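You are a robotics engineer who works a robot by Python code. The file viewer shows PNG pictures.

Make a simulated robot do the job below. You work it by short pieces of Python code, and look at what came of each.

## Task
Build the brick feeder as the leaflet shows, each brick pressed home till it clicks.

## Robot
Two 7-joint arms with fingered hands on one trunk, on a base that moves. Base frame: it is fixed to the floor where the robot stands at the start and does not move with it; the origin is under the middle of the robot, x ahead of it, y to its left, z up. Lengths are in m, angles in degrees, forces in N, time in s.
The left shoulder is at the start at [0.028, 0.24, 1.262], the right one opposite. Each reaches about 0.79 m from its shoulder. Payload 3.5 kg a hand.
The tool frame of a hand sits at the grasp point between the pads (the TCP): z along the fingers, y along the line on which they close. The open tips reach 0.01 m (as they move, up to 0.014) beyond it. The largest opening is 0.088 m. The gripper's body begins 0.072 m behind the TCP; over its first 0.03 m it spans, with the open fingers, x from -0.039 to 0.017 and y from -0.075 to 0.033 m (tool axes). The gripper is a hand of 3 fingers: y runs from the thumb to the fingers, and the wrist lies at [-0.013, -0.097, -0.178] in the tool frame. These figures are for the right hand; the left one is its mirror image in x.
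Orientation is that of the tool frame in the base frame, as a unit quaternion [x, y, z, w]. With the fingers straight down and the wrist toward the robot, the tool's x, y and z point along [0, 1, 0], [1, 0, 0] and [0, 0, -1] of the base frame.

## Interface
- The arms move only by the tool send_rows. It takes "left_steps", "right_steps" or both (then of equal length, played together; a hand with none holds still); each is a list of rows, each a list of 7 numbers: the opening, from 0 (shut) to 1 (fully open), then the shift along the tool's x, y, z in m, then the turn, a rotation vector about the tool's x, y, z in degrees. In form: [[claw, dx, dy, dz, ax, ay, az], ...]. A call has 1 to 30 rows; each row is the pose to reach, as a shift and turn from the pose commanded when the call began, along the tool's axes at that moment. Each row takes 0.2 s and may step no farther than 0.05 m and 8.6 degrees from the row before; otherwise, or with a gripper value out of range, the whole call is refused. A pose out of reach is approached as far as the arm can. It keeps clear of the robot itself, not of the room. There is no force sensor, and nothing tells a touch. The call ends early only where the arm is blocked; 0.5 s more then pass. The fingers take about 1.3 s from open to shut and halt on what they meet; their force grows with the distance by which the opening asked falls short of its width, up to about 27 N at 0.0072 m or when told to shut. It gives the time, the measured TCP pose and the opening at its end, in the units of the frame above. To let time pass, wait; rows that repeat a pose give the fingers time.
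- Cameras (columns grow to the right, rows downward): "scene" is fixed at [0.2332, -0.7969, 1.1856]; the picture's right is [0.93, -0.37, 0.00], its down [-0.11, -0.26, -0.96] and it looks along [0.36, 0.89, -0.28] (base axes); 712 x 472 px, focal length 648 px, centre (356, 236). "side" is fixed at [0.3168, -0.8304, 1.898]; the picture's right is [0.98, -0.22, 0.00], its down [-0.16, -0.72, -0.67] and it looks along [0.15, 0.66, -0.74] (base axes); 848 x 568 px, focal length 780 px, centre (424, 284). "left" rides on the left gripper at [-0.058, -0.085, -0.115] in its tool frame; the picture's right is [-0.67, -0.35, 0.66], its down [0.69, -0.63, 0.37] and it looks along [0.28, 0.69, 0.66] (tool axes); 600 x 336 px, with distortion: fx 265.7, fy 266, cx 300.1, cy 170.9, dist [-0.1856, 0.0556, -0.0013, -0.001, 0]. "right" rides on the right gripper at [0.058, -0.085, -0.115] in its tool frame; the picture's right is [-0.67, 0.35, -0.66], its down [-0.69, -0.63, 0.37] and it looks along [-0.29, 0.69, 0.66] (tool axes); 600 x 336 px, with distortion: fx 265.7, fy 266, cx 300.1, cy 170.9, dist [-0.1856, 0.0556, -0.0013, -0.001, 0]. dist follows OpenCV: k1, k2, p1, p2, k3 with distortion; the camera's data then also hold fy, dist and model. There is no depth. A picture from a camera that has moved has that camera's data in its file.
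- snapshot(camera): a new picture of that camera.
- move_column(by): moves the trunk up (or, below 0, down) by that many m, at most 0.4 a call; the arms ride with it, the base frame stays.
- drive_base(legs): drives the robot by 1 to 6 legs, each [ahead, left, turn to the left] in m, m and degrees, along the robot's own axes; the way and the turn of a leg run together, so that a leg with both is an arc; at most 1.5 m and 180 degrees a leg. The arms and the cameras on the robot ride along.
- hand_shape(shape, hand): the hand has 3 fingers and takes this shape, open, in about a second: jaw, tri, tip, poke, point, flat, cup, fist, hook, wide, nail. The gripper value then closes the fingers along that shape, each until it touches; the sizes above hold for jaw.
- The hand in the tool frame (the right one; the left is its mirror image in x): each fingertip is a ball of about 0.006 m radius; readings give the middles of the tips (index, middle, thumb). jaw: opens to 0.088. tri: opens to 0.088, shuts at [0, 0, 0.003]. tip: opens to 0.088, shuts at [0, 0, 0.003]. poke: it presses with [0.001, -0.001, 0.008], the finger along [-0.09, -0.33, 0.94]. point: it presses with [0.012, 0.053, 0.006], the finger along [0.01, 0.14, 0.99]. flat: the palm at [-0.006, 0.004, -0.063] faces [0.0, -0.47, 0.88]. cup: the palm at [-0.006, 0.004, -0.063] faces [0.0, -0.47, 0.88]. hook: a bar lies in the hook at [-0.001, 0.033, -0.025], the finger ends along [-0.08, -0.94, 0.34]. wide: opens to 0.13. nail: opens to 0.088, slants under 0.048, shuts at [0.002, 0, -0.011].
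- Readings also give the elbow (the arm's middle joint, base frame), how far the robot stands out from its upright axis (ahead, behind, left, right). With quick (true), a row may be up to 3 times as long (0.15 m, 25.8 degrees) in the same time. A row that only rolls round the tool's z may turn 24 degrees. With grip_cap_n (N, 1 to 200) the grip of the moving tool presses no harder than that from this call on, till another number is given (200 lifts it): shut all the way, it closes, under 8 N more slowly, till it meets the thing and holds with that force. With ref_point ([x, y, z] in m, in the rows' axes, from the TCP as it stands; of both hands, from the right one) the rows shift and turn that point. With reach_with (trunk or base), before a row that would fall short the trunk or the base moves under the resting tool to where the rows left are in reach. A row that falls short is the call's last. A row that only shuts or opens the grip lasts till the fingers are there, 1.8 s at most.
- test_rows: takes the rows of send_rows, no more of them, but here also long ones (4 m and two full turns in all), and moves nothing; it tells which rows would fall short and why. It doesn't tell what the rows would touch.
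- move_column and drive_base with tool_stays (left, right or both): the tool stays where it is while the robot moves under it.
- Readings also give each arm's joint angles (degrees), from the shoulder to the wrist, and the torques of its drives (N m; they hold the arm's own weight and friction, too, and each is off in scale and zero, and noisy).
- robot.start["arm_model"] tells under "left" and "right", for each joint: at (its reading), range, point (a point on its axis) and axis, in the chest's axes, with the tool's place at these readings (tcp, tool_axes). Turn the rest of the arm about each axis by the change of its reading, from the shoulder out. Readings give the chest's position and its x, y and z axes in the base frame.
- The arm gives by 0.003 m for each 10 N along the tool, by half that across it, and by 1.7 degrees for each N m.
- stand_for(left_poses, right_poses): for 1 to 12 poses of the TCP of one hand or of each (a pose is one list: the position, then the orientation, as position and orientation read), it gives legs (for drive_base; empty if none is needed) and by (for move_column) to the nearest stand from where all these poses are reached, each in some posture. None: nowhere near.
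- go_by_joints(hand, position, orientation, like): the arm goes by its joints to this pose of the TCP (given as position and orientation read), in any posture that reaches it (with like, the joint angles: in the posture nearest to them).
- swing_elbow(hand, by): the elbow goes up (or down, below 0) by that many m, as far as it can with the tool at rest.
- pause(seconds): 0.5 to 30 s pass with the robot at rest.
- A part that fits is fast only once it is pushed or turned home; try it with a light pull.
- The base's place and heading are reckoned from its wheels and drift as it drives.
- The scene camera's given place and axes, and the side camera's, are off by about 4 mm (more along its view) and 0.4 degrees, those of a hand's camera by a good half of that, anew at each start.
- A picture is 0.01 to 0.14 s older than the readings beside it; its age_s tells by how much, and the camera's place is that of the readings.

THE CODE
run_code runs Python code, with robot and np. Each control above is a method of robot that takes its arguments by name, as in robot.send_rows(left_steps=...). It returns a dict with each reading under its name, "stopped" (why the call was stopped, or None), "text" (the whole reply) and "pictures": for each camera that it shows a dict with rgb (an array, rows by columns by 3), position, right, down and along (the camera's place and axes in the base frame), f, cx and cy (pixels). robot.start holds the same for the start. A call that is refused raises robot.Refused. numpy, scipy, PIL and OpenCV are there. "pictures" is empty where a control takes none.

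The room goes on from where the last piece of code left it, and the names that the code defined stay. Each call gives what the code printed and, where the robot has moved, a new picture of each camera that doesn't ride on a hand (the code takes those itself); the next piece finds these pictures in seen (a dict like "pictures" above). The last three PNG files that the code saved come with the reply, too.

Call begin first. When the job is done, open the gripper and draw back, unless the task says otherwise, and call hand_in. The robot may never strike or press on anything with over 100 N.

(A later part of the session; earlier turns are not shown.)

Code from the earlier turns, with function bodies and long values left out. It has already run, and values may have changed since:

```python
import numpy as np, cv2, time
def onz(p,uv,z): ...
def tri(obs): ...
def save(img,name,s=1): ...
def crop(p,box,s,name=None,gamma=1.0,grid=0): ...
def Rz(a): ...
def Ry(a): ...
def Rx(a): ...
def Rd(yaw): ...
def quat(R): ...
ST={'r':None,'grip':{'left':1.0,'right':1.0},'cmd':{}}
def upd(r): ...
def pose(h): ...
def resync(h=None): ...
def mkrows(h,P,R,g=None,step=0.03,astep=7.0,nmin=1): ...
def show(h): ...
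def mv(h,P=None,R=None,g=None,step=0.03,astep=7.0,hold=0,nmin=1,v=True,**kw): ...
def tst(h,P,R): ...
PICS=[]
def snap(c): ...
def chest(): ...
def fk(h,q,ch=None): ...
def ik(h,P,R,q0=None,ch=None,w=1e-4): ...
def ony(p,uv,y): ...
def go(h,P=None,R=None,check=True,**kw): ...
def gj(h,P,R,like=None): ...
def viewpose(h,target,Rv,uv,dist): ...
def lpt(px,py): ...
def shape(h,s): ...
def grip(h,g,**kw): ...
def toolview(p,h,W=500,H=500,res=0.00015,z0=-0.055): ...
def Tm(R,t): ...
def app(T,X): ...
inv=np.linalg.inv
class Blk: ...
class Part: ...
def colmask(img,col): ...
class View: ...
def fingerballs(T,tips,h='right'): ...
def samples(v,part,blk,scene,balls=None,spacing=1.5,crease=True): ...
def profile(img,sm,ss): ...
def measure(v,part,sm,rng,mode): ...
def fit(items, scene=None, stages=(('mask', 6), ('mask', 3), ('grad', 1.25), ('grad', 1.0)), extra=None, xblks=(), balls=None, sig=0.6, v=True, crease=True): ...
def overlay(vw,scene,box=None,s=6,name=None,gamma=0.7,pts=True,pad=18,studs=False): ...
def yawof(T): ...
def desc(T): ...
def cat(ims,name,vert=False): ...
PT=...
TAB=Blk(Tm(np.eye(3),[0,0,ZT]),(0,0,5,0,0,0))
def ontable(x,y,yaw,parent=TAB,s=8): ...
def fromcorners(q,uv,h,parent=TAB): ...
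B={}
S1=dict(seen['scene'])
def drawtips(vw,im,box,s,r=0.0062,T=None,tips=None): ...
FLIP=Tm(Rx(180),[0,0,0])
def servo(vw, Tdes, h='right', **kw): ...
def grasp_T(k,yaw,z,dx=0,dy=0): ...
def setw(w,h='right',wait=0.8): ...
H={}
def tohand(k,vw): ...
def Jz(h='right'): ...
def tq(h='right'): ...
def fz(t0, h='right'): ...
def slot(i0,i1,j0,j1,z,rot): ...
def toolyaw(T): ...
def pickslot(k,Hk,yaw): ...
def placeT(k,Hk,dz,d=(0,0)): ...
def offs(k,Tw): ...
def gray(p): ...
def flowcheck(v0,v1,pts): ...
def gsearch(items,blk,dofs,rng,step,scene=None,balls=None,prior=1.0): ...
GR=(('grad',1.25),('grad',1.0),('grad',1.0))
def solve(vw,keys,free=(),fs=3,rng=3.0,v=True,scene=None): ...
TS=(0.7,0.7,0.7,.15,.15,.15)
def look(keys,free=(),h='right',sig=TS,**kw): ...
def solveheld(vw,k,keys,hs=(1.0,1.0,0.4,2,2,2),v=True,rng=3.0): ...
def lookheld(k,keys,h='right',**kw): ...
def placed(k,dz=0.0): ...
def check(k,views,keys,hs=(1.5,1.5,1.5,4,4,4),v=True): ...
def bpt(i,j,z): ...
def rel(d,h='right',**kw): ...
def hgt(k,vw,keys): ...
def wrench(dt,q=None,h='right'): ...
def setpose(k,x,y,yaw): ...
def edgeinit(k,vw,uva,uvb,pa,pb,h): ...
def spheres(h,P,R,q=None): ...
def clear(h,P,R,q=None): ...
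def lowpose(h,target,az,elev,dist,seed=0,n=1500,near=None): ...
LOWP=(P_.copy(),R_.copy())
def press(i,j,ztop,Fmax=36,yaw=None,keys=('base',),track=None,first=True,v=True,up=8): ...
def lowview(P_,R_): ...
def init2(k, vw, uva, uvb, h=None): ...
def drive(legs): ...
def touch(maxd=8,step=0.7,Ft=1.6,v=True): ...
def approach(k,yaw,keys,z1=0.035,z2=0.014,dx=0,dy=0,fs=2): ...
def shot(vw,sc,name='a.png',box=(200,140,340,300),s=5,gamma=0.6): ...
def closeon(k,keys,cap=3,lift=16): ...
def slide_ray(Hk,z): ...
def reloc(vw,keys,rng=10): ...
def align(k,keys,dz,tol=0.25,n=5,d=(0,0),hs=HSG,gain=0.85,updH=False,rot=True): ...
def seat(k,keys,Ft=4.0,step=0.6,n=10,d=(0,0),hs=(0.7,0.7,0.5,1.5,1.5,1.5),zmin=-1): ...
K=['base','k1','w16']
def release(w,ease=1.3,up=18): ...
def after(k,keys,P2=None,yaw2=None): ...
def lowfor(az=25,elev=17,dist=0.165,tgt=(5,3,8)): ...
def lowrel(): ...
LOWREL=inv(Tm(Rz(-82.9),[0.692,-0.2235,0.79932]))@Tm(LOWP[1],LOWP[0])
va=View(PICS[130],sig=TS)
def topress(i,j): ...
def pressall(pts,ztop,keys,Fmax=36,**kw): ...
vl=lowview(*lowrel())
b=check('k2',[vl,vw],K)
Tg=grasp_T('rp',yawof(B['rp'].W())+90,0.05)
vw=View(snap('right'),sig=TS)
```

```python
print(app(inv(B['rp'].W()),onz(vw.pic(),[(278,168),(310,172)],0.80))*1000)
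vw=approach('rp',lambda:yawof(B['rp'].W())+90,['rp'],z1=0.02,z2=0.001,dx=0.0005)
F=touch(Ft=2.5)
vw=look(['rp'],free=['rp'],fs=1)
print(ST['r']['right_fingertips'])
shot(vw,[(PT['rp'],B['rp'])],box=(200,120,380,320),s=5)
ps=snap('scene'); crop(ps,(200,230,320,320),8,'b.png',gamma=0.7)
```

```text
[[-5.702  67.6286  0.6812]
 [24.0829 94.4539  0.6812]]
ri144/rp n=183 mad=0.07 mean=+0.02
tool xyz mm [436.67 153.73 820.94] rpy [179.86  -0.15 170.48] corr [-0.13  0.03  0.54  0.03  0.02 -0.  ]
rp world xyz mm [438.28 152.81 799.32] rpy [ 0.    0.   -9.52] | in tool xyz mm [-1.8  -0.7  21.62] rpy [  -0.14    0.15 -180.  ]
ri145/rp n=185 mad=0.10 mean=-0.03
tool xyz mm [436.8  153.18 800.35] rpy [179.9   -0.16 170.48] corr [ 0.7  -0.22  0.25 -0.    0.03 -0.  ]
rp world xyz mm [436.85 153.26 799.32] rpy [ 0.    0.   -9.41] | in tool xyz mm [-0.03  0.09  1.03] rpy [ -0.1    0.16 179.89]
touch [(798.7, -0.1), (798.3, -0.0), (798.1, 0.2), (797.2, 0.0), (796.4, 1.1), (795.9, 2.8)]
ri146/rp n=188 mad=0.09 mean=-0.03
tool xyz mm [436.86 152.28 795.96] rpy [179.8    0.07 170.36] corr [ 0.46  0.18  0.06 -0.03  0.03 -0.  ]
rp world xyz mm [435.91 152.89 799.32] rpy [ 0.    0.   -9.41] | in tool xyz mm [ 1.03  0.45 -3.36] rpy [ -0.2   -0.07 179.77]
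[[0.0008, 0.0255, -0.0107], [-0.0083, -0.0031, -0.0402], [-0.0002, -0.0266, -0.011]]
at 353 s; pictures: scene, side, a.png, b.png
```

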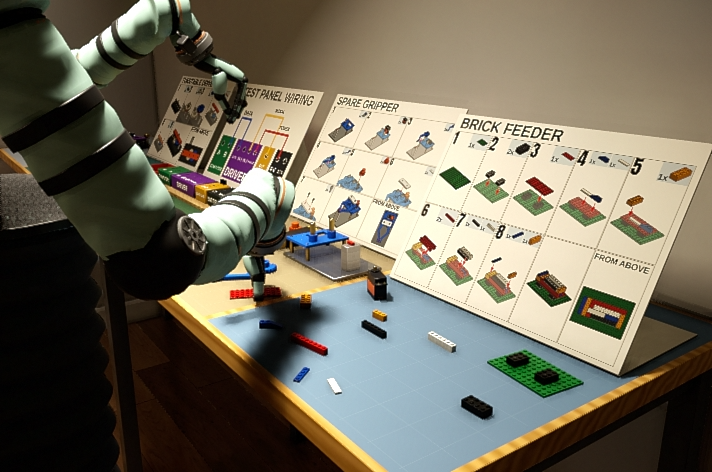

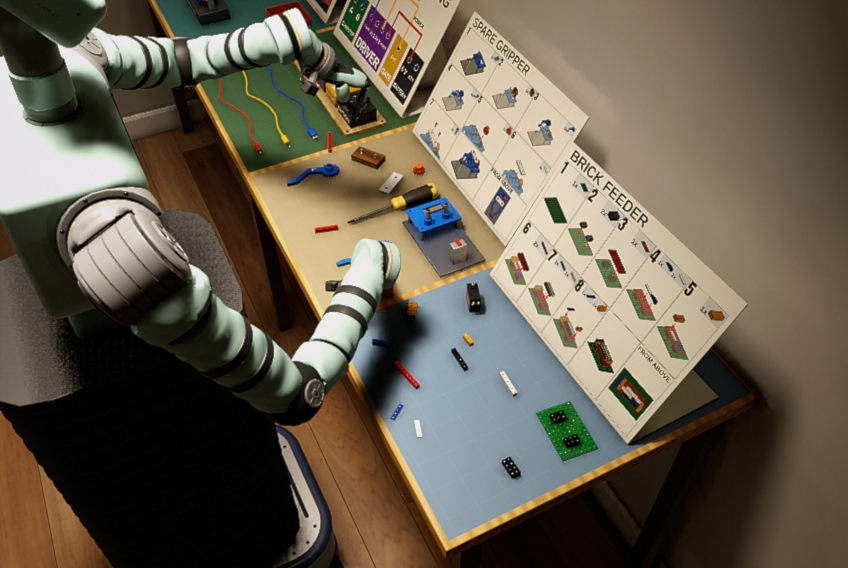

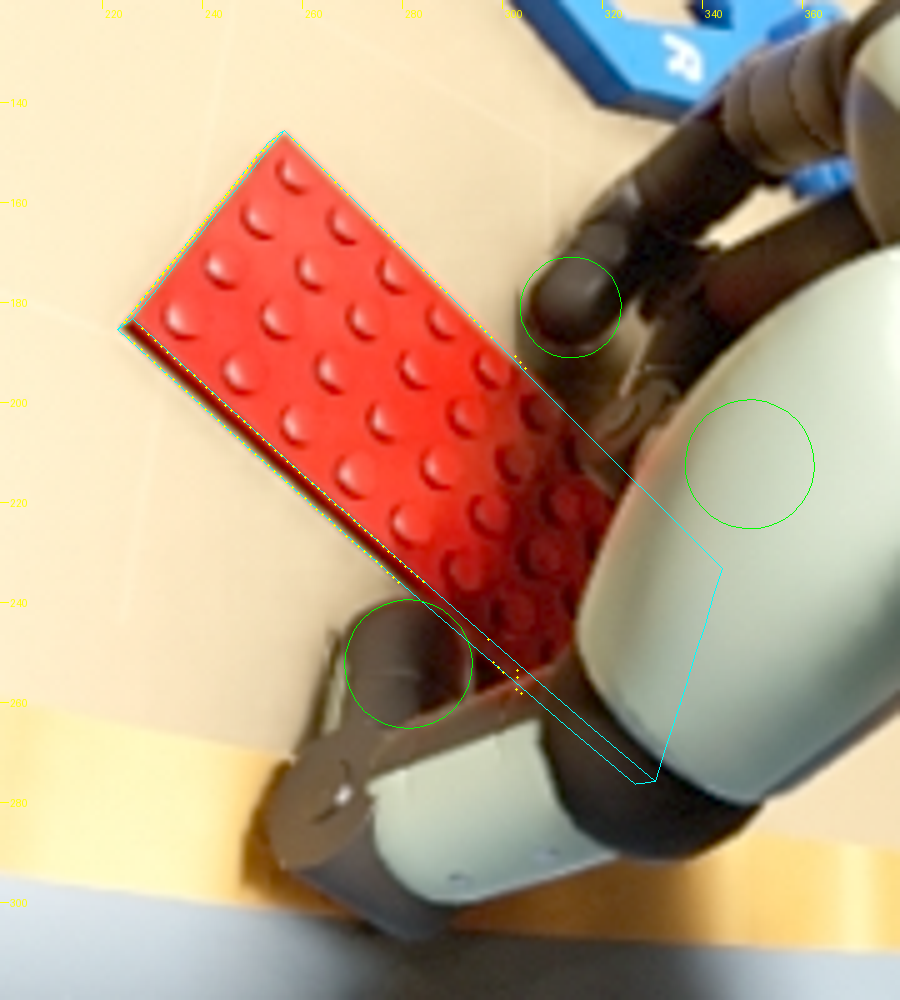

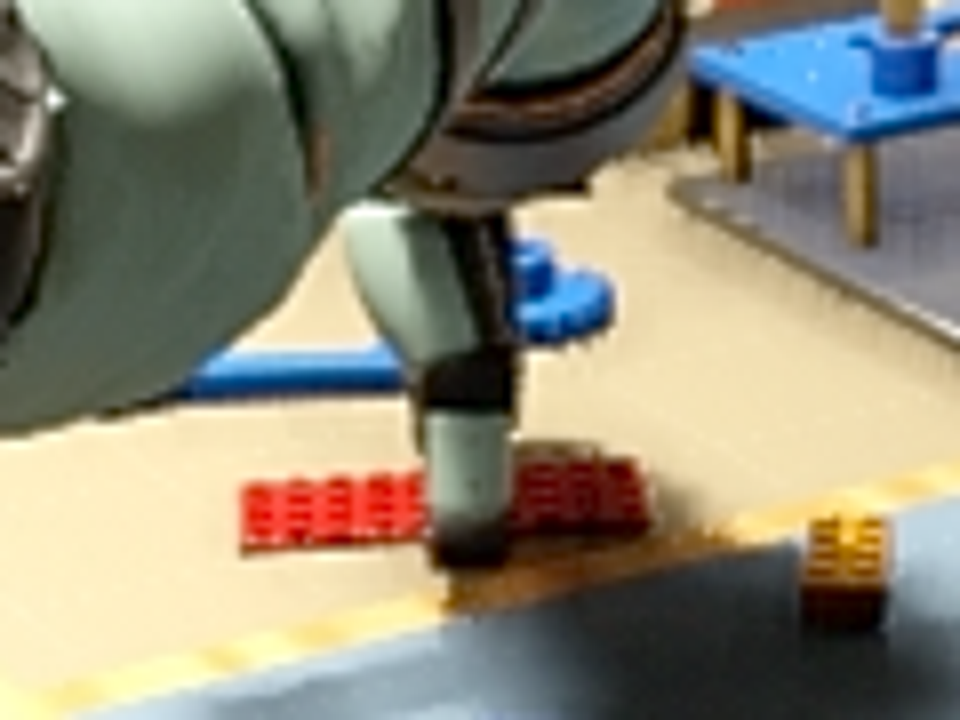

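```python
def closeon(k,keys,cap=3,lift=16,box=(200,130,350,300),hs=(1.5,1.5,1.0,4,4,3)):
    grip('right',0.0,grip_cap_n=cap); r=upd(robot.pause(seconds=0.8)); print(r['right_grip_width'],r['right_fingertips'])
    v1=look(keys,free=[k],fs=2); tohand(k,v1)
    rel([0,0,lift],step=0.004,hold=1)
    v2,hb=lookheld(k,[j for j in keys if j!=k],hs=hs)
    print(ST['r']['right_grip_width'],ST['r']['right_fingertips'])
    cat([shot(v1,[(PT[k],B[k])],None,box),shot(v2,[(PT[k],hb)],None,box)],'a.png')
    return v1,v2,hb
v1,v2,hb=closeon('rp',['rp'],cap=5)
ps=snap('scene'); crop(ps,(200,230,320,320),8,'b.png',gamma=0.7)
```

```text
grip right 0.0328 [[0.0016, 0.0201, -0.0109], [-0.0083, -0.0031, -0.0402], [0.0011, -0.0229, -0.0119]] None
0.0265 [[0.0011, 0.0186, -0.0094], [-0.0079, -0.0032, -0.0429], [0.0008, -0.0213, -0.0111]]
ri148/rp n=165 mad=0.08 mean=-0.02
tool xyz mm [437.73 152.46 796.3 ] rpy [179.77   0.08 170.48] corr [-0.07  0.06  0.1  -0.01  0.02 -0.  ]
rp world xyz mm [436.49 152.41 799.32] rpy [ 0.    0.   -9.17] | in tool xyz mm [ 1.21 -0.24 -3.02] rpy [ -0.23  -0.08 179.65]
ri149/rp n=137 mad=0.15 mean=+0.00
tool xyz mm [437.4 152.8 809.5] rpy [-179.99   -0.11  170.36] corr [ 0.  0.  0.  0.  0. -0.] 
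held xyz mm [ 1.09 -0.09 -1.82] rpy [ -0.73   6.98 179.8 ] d [-0.12  0.14  1.2   0.47 -7.06  0.17] sd [0.13 0.61 0.81 0.68 0.69 0.37]
0.0254 [[0.0018, 0.0179, -0.0097], [-0.0082, -0.0036, -0.0478], [0.0008, -0.0213, -0.0111]]
at 355 s; pictures: scene, side, a.png, b.png
```

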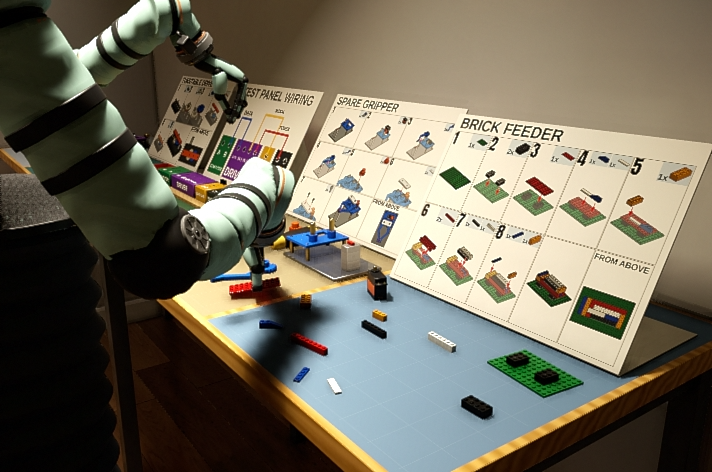

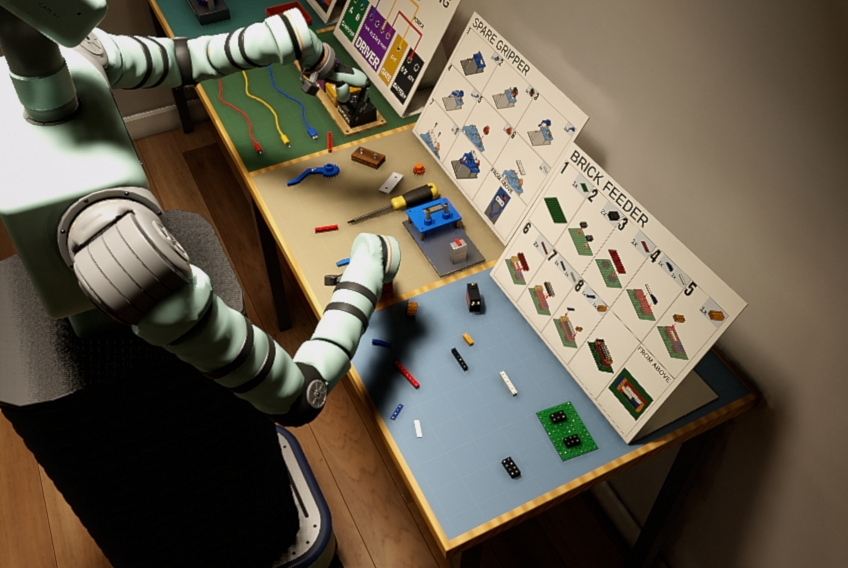

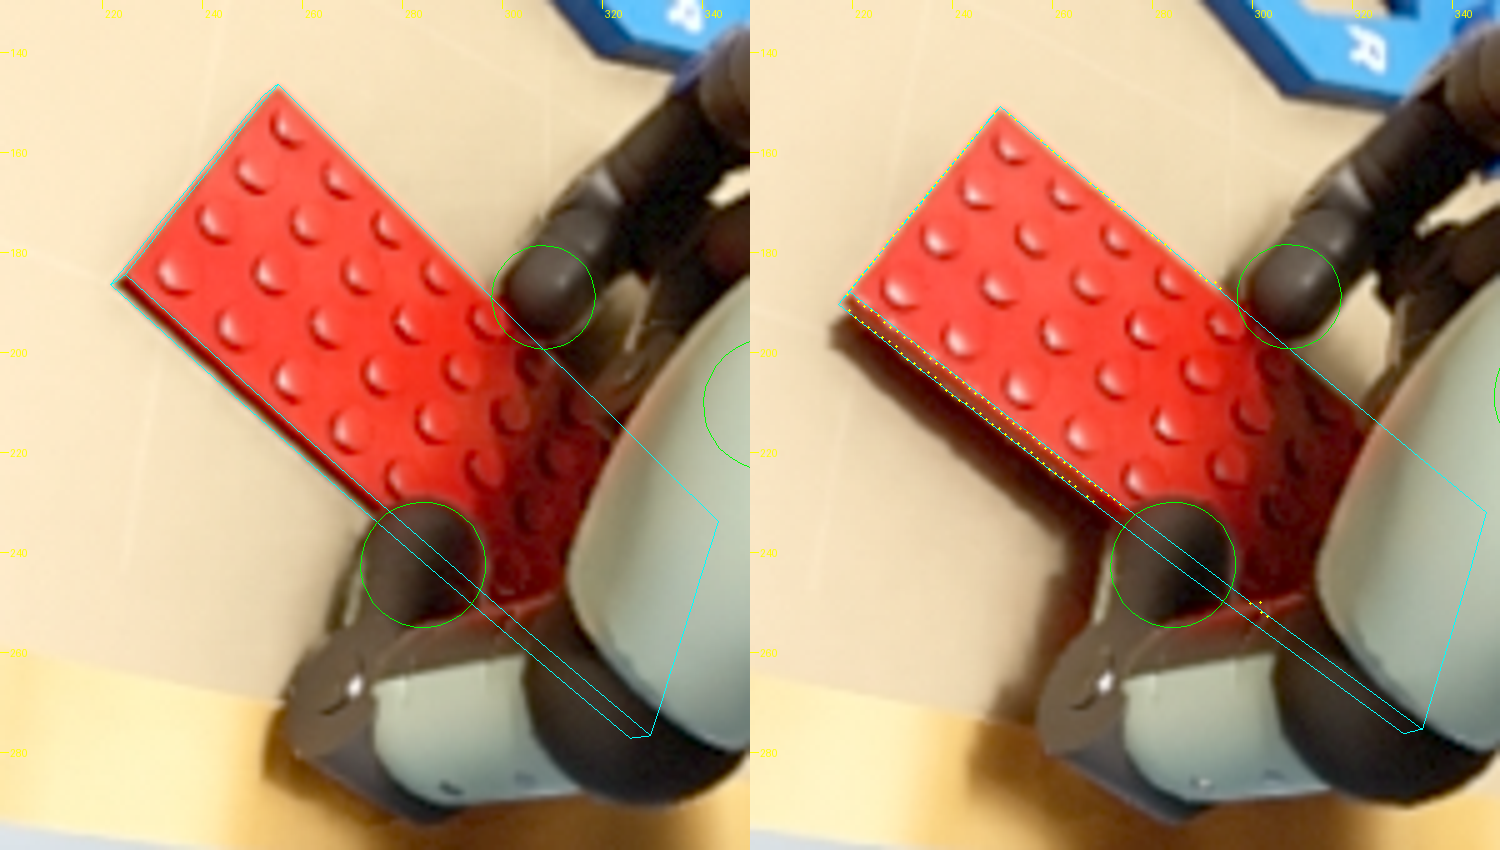

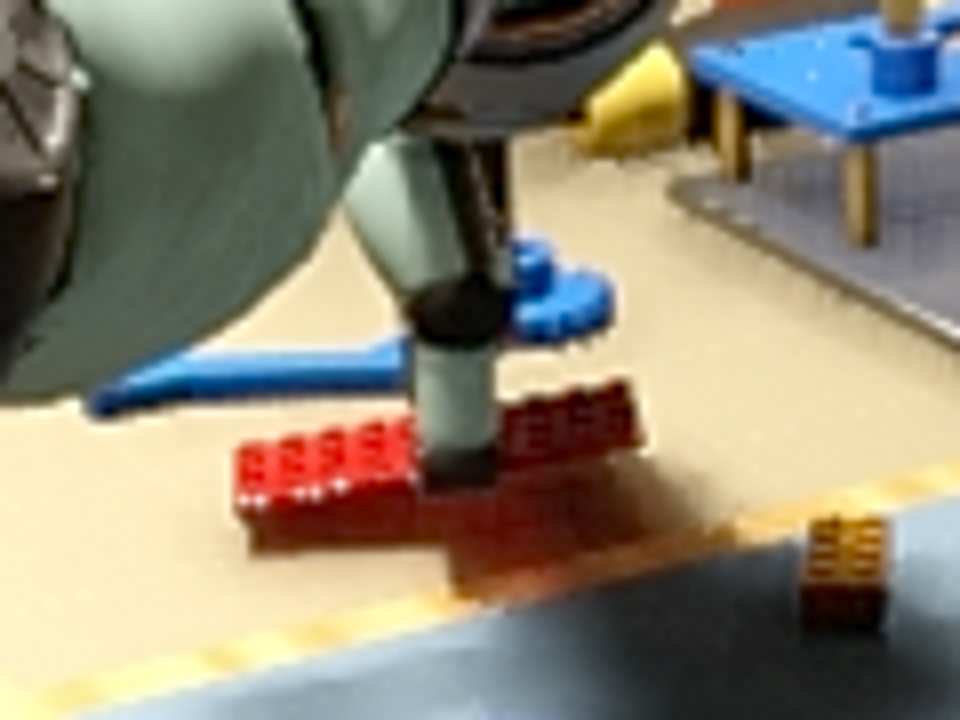

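```python
H['rp']=hb.T()
for i in range(3):
    upd(robot.pause(seconds=2.0))
    v2,hb=lookheld('rp',[],hs=(1.5,1.5,1.0,4,4,3),v=False); print(desc(hb.T()@FLIP),ST['r']['right_grip_width'],ST['r']['right_fingertips'])
```

```text
xyz mm [ 0.92  0.63 -0.88] rpy [ -0.02   7.16 179.85] 0.0254 [[0.0018, 0.0179, -0.0097], [-0.0082, -0.0036, -0.0478], [0.0008, -0.0213, -0.0111]]
xyz mm [ 0.96  0.61 -0.91] rpy [ -0.08   7.19 179.86] 0.0254 [[0.0018, 0.0179, -0.0097], [-0.0082, -0.0036, -0.0478], [0.0008, -0.0213, -0.0111]]
xyz mm [ 0.95  0.58 -0.98] rpy [ -0.03   7.32 179.86] 0.0254 [[0.0018, 0.0179, -0.0097], [-0.0082, -0.0036, -0.0478], [0.0008, -0.0213, -0.0111]]
at 361 s; pictures: scene, side
```

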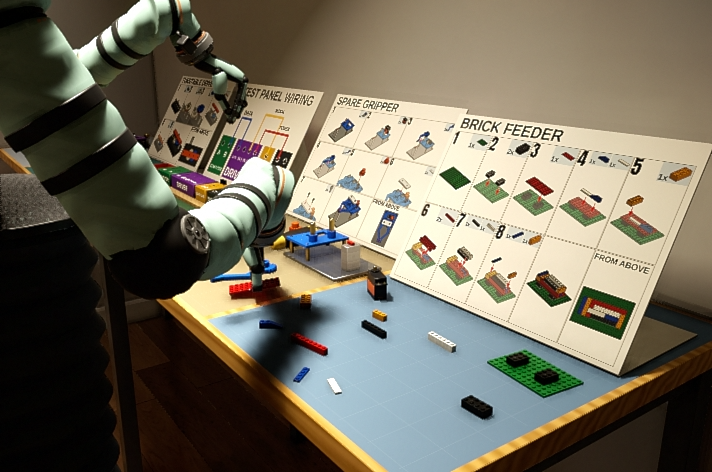

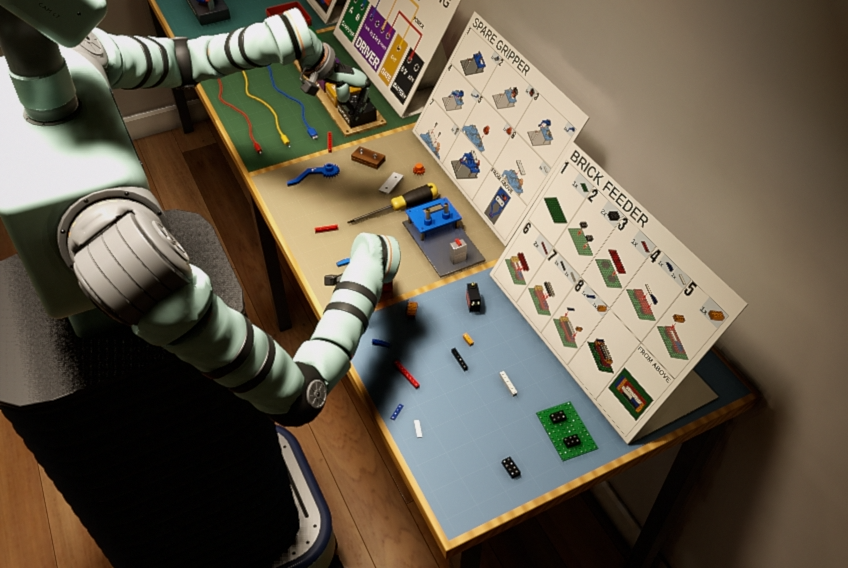

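```python
rel([0,0,24],step=0.005)
go('right',(0.47,0.0,0.835),Rd(20),step=0.012,astep=4)
print(ST['r']['right_grip_width'])
r=drive([[0,-0.22,0],[0.01,0,0]])
print(ST['r']['right_grip_width'])
go('right',(0.68,-0.22,0.85),Rd(9),step=0.012,astep=4,hold=1)
vw=View(snap('right'),sig=TS)
hb=Blk(H['rp'],parent=vw.tool)
overlay(vw,[(PT[k],B[k]) for k in ('base','k1','k2','w16','k24')]+[(PT['rp'],hb)],box=(0,40,400,336),s=4,pts=False,name='a.png')
```

```text
right pos [ 0.4701 -0.0005  0.8358] err mm [ 0.1 -0.5  0.8] rot err [ 0.29  0.22 -0.21] w 0.0256 q [1.2, 13.0, -20.3, 112.5, 24.3, -84.7, 45.3] stopped None
0.0256
None [0.1081, -0.1591, 15.9] [0.5389, -0.2085, 0.835] [0.5166, 0.15, 1.0498]
0.0256
right pos [ 0.6788 -0.2207  0.8514] err mm [-1.2 -0.7  1.4] rot err [ 0.07  0.09 -0.08] w 0.0258 q [22.3, 11.9, -10.0, 87.4, 25.0, -82.5, 47.6] stopped None
at 372 s; pictures: scene, side, a.png
```

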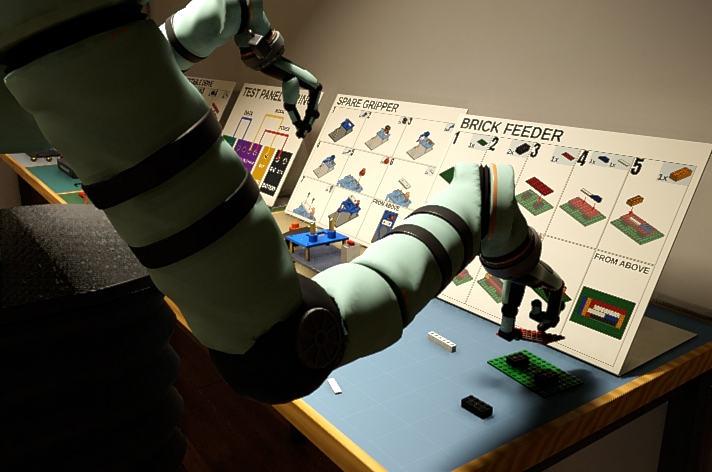

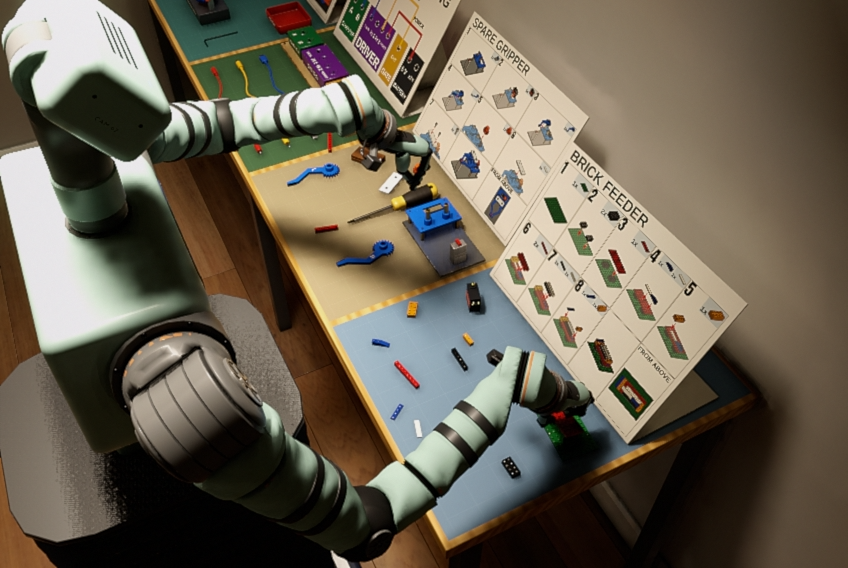

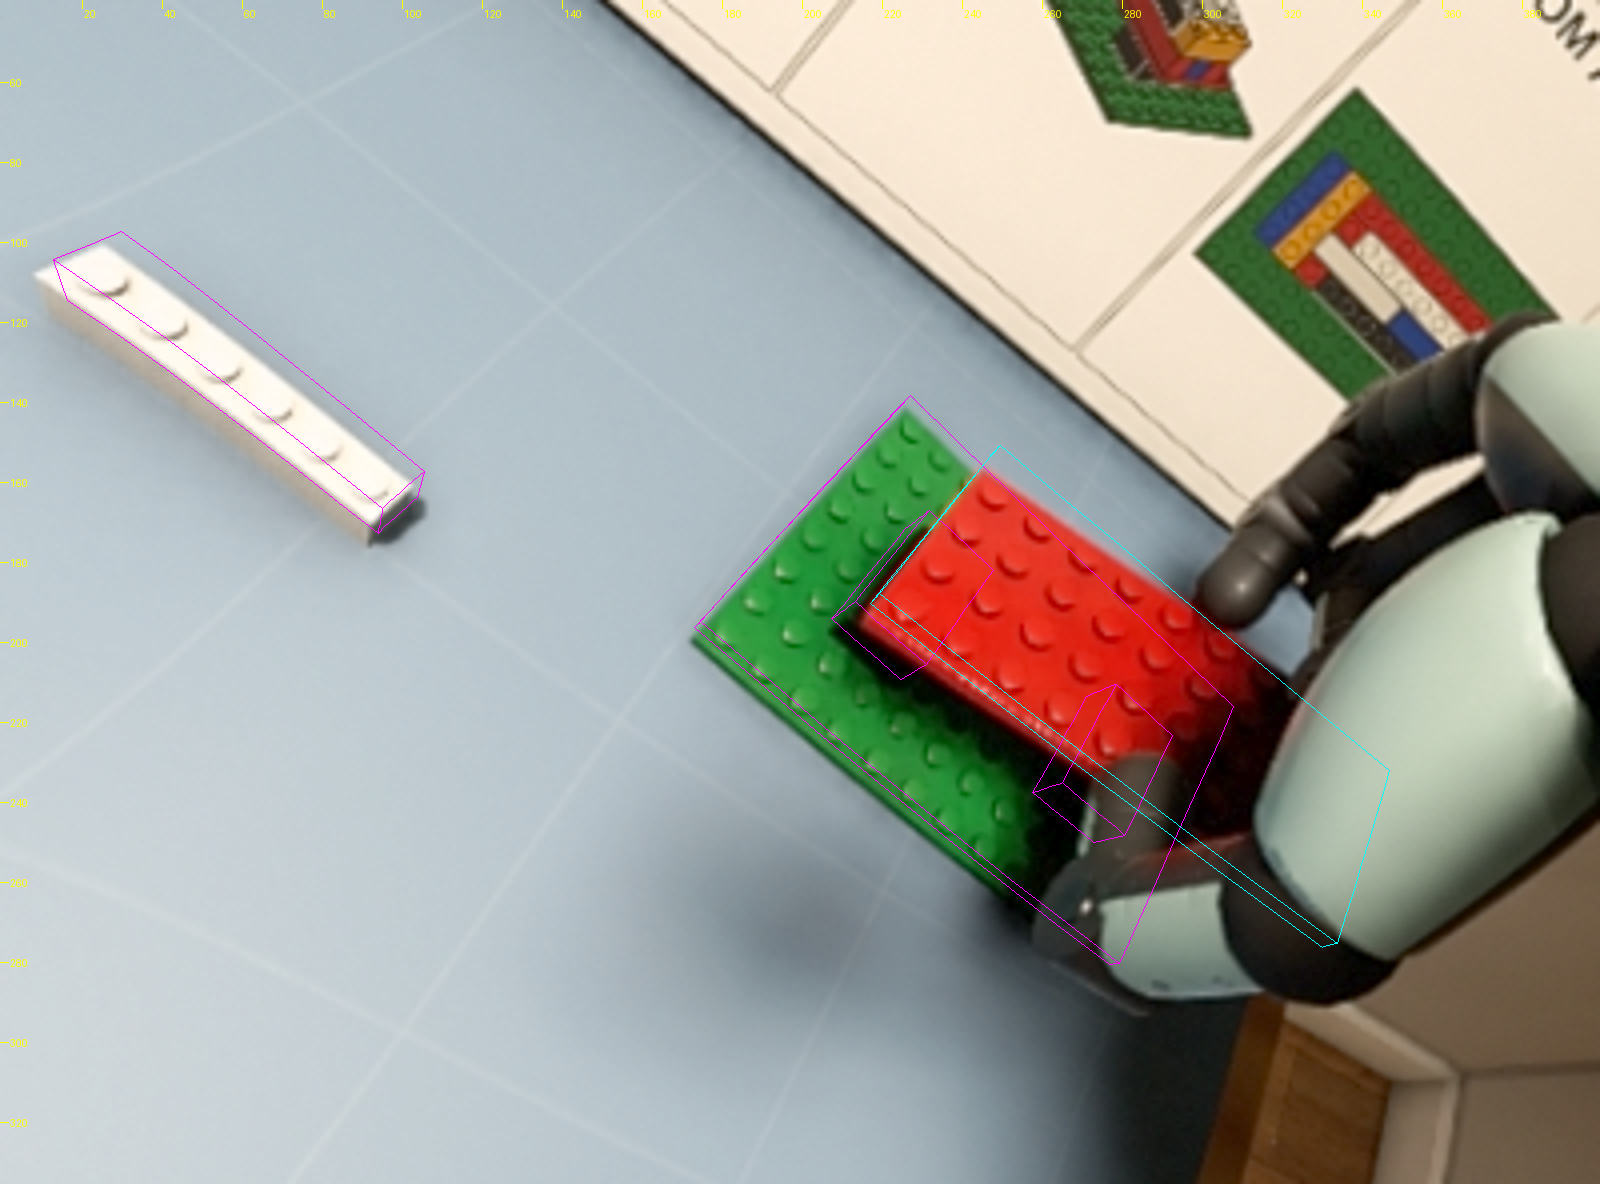

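```python
def refit_held(vw,k,pr=12,hs=(1.0,0.7,0.7,2,10,2),v=True):
    hb=Blk(H[k],hs,parent=vw.tool); it=[(vw,PT[k],hb)]
    best=None
    for a in np.arange(-pr,pr+0.1,2.0):
        hb.x[:]=0; hb.x[4]=a; s=gsearch(it,hb,[0,1,4],[1.5,1.5,1.5],[.25,.25,.5])
        if s is not None and (best is None or s>best[0]): best=(s,hb.x.copy())
    hb.x[:]=best[1]; sg=vw.tool.sig.copy(); vw.tool.sig[:]=0
    fit(it,stages=GR,v=v); vw.tool.sig[:]=sg
    if v: print('held',desc(hb.T()@FLIP),np.round(hb.sd,2))
    return hb
hb=refit_held(vw,'rp',pr=16)
H['rp']=hb.T()
_samples=samples
OCC=[]
def samples(v,part,blk,scene,balls=None,**kw): return _samples(v,part,blk,list(scene)+[o for o in OCC if o[1] is not blk],balls,**kw)
OCC[:]=[(PT['rp'],hb)]
reloc(vw,['base','w16','k1'],rng=6)
OCC[:]=[]
overlay(vw,[(PT[k],B[k]) for k in ('base','k1','k2')]+[(PT['rp'],hb)],box=(160,120,360,300),s=6,name='a.png')
ps=snap('scene'); crop(ps,(470,290,610,410),8,'b.png',gamma=0.6)
```

```text
ri154/rp n=143 mad=0.15 mean=+0.00
held xyz mm [ 0.68  0.38 -1.61] rpy [ -1.49  15.02 178.97] [0.1  0.39 0.55 0.59 0.73 0.37]
ri154/base n=183 mad=0.08 mean=-0.01; ri154/w16 n=221 mad=0.09 mean=+0.04; ri154/k1 n=36 mad=0.15 mean=+0.06
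shift [-2.6211 -1.095   0.      0.      0.     -0.0733] [0.0128 0.0054 0.0914 0.0521 0.0289 0.0016]
at 372 s; pictures: a.png, b.png
```

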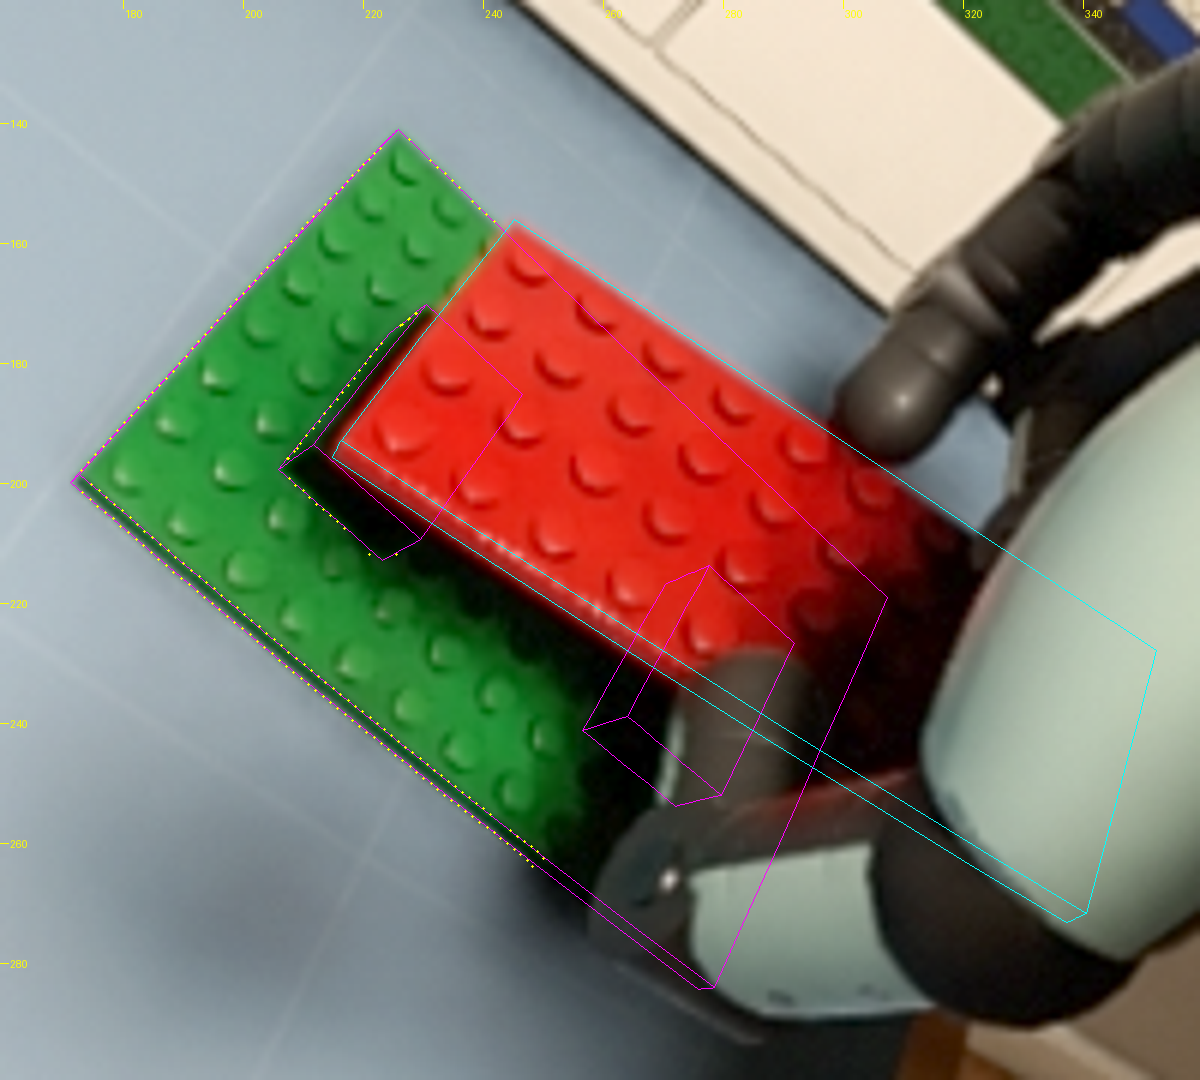

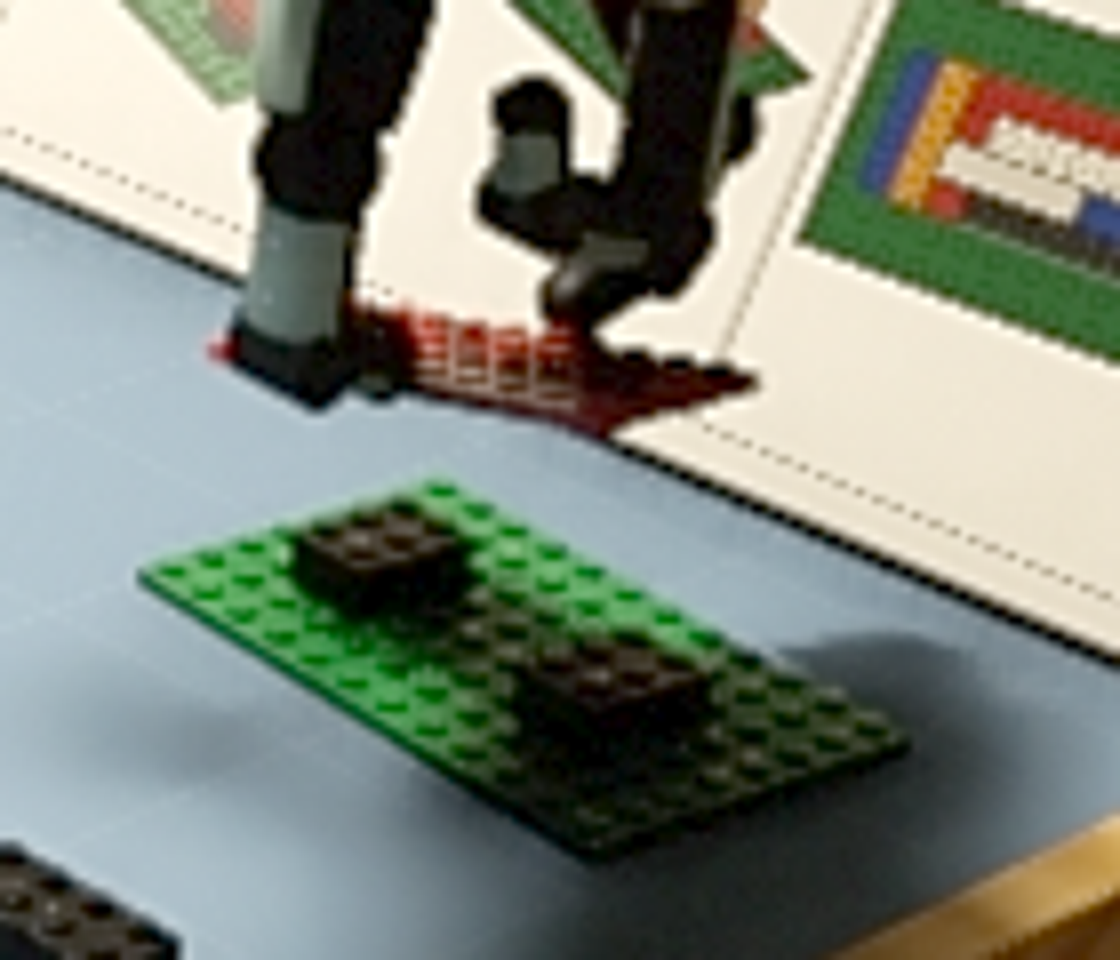

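```python
S1['cam']='scene'; S1['id']=-1
vs=View(S1); 
T_orig=Tm(np.eye(3),[0,0,0.79932])
SCB=Blk(inv(T_orig)@vs.tool.T0,(6,6,6,.5,.5,.5),parent=TAB)
# put the block's origin near the mat so that shifts and turns separate well
PIV=Blk(Tm(np.eye(3),[0.58,-0.12,0]),(8,8,8,.5,.5,.5),parent=TAB); SCB=Blk(inv(PIV.T0)@inv(T_orig)@vs.tool.T0,parent=PIV)
vs.tool=SCB
ks=['w16','k24','r1','bp','tile','k16','o13','o24','slope']
it=[(vs,PT[k],B[k]) for k in ks]
gsearch(it,PIV,[0,2],[12,12],[.4,.4]); gsearch(it,PIV,[0,1,2],[4,8,4],[.4,.8,.4])
fit(it,stages=(('grad',1.5),)+GR); print(PIV.x,PIV.sd)
overlay(vs,[(PT[k],B[k]) for k in ks],s=6,pad=10,name='a.png')
PIV.bake(); PIV.sig[:]=0
```

```text
sc-1/w16 n=48 mad=0.27 mean=+0.02; sc-1/k24 n=54 mad=0.14 mean=+0.08; sc-1/r1 n=67 mad=0.21 mean=+0.19; sc-1/bp n=19 mad=0.23 mean=+0.18; sc-1/tile n=30 mad=0.49 mean=-0.03; sc-1/k16 n=29 mad=0.15 mean=+0.14; sc-1/o13 n=22 mad=0.12 mean=+0.09; sc-1/o24 n=17 mad=0.23 mean=-0.06; sc-1/slope n=33 mad=0.15 mean=+0.11
[ 0.2099  1.9741 -7.3338 -0.3293 -0.1871  0.395 ] [0.3791 0.9056 0.4658 0.0714 0.0782 0.075 ]
at 372 s; pictures: a.png
```

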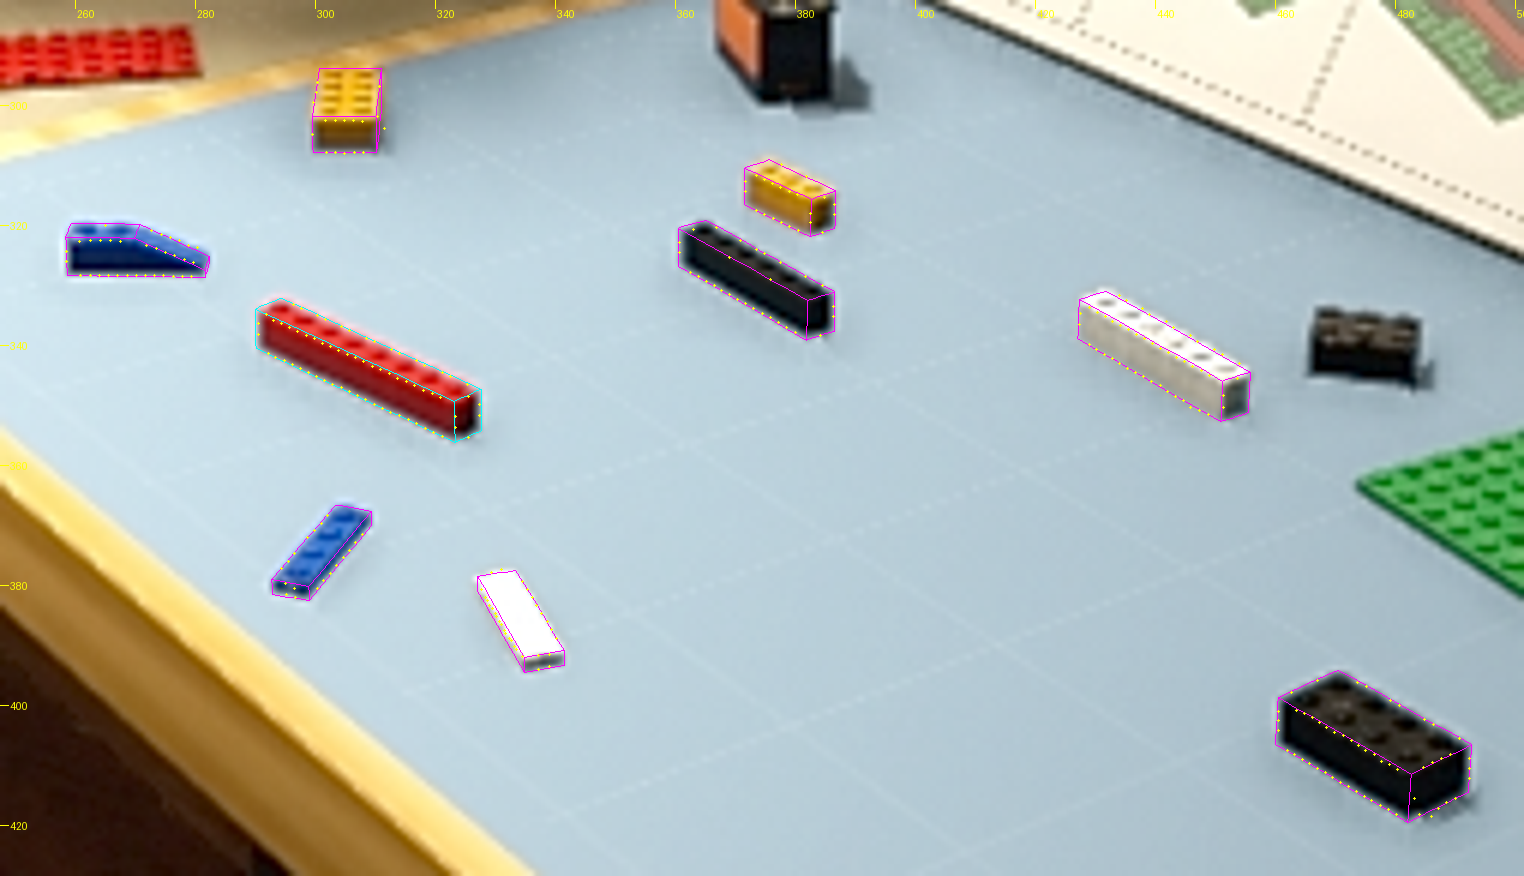

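```python
def sview(p=None,sig=(0.8,0.8,0.8,0,0,0)):
    v=View(p or snap('scene')); v.loc=Blk(np.eye(4),sig,parent=PIV); v.tool=Blk(SCB.T0,parent=v.loc); return v
def stereo(k,keys,vw=None,vs=None,hs=(1,1,1,2,6,2),pr=6,v=True):
    vw=vw or View(snap('right'),sig=TS); vs=vs or sview()
    hb=Blk(H[k],hs,parent=vw.tool)
    st=[(vw,PT[j],B[j]) for j in keys]; gsearch(st,vw.tool,[0,1,2],[3]*3,[.3]*3,scene=[(PT[k],hb)])
    if pr:
        hb2=refit_held(vw,k,pr=pr,hs=hs,v=False); hb.x[:]=hb2.x
    else: gsearch(st+[(vw,PT[k],hb)],hb,[0,1,5],[2*hs[0],2*hs[1],2*hs[5]],[hs[0]/6,hs[1]/6,hs[5]/4])
    bl=lambda v_:(fingerballs(vw.tool.W(),vw.p['tips']) if v_ is vs else None)
    ss=[(vs,PT[j],B[j]) for j in keys]; gsearch(ss,vs.loc,[0,2],[2]*2,[.2]*2,scene=[(PT[k],hb)],balls=bl)
    it=st+ss+[(vw,PT[k],hb),(vs,PT[k],hb)]
    fit(it,stages=(('grad',1.5),)+GR,balls=bl,v=v)
    if v: print('held',desc(hb.T()@FLIP),np.round(hb.sd,2))
    return vw,vs,hb
def level(Hk):
    # the same hold, with the part level under the tool
    T=Hk.copy(); y=np.arctan2(Hk[1,0],Hk[0,0]); T[:3,:3]=Rz(np.degrees(y))@Rx(180); return T
K=['base','w16','k1','k2','k24']
print(pickslot('rp',H['rp'],9))
servo(vw,placeT('rp',level(H['rp']),14),step=0.006,hold=1,v=False)
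vw,vs,hb=stereo('rp',K); H['rp']=hb.T(); print(offs('rp',hb.W()))
sc=[(PT[k],B[k]) for k in ('base',)]+[(PT['rp'],hb)]
cat([overlay(vw,sc,box=(180,120,350,300),s=5),overlay(vs,sc,s=9,pad=6,gamma=0.55)],'a.png')
```

```text
0
ri156/base n=219 mad=0.08 mean=+0.01; ri156/w16 n=212 mad=0.12 mean=-0.03; ri156/k1 n=26 mad=0.06 mean=-0.04; sc157/base n=81 mad=0.11 mean=-0.05; sc157/w16 n=48 mad=0.25 mean=+0.12; sc157/k1 n=10 mad=0.13 mean=+0.10; sc157/k2 n=11 mad=0.50 mean=+0.42; sc157/k24 n=53 mad=0.18 mean=+0.11; ri156/rp n=136 mad=0.17 mean=-0.01; sc157/rp n=27 mad=0.20 mean=-0.04
held xyz mm [ 0.56  0.7  -1.14] rpy [ -1.2   17.09 179.24] [0.08 0.29 0.37 0.47 0.48 0.29]
[  1.129    0.0173  13.8376  -1.028  -17.3747  -0.3924]
at 374 s; pictures: scene, side, a.png
```

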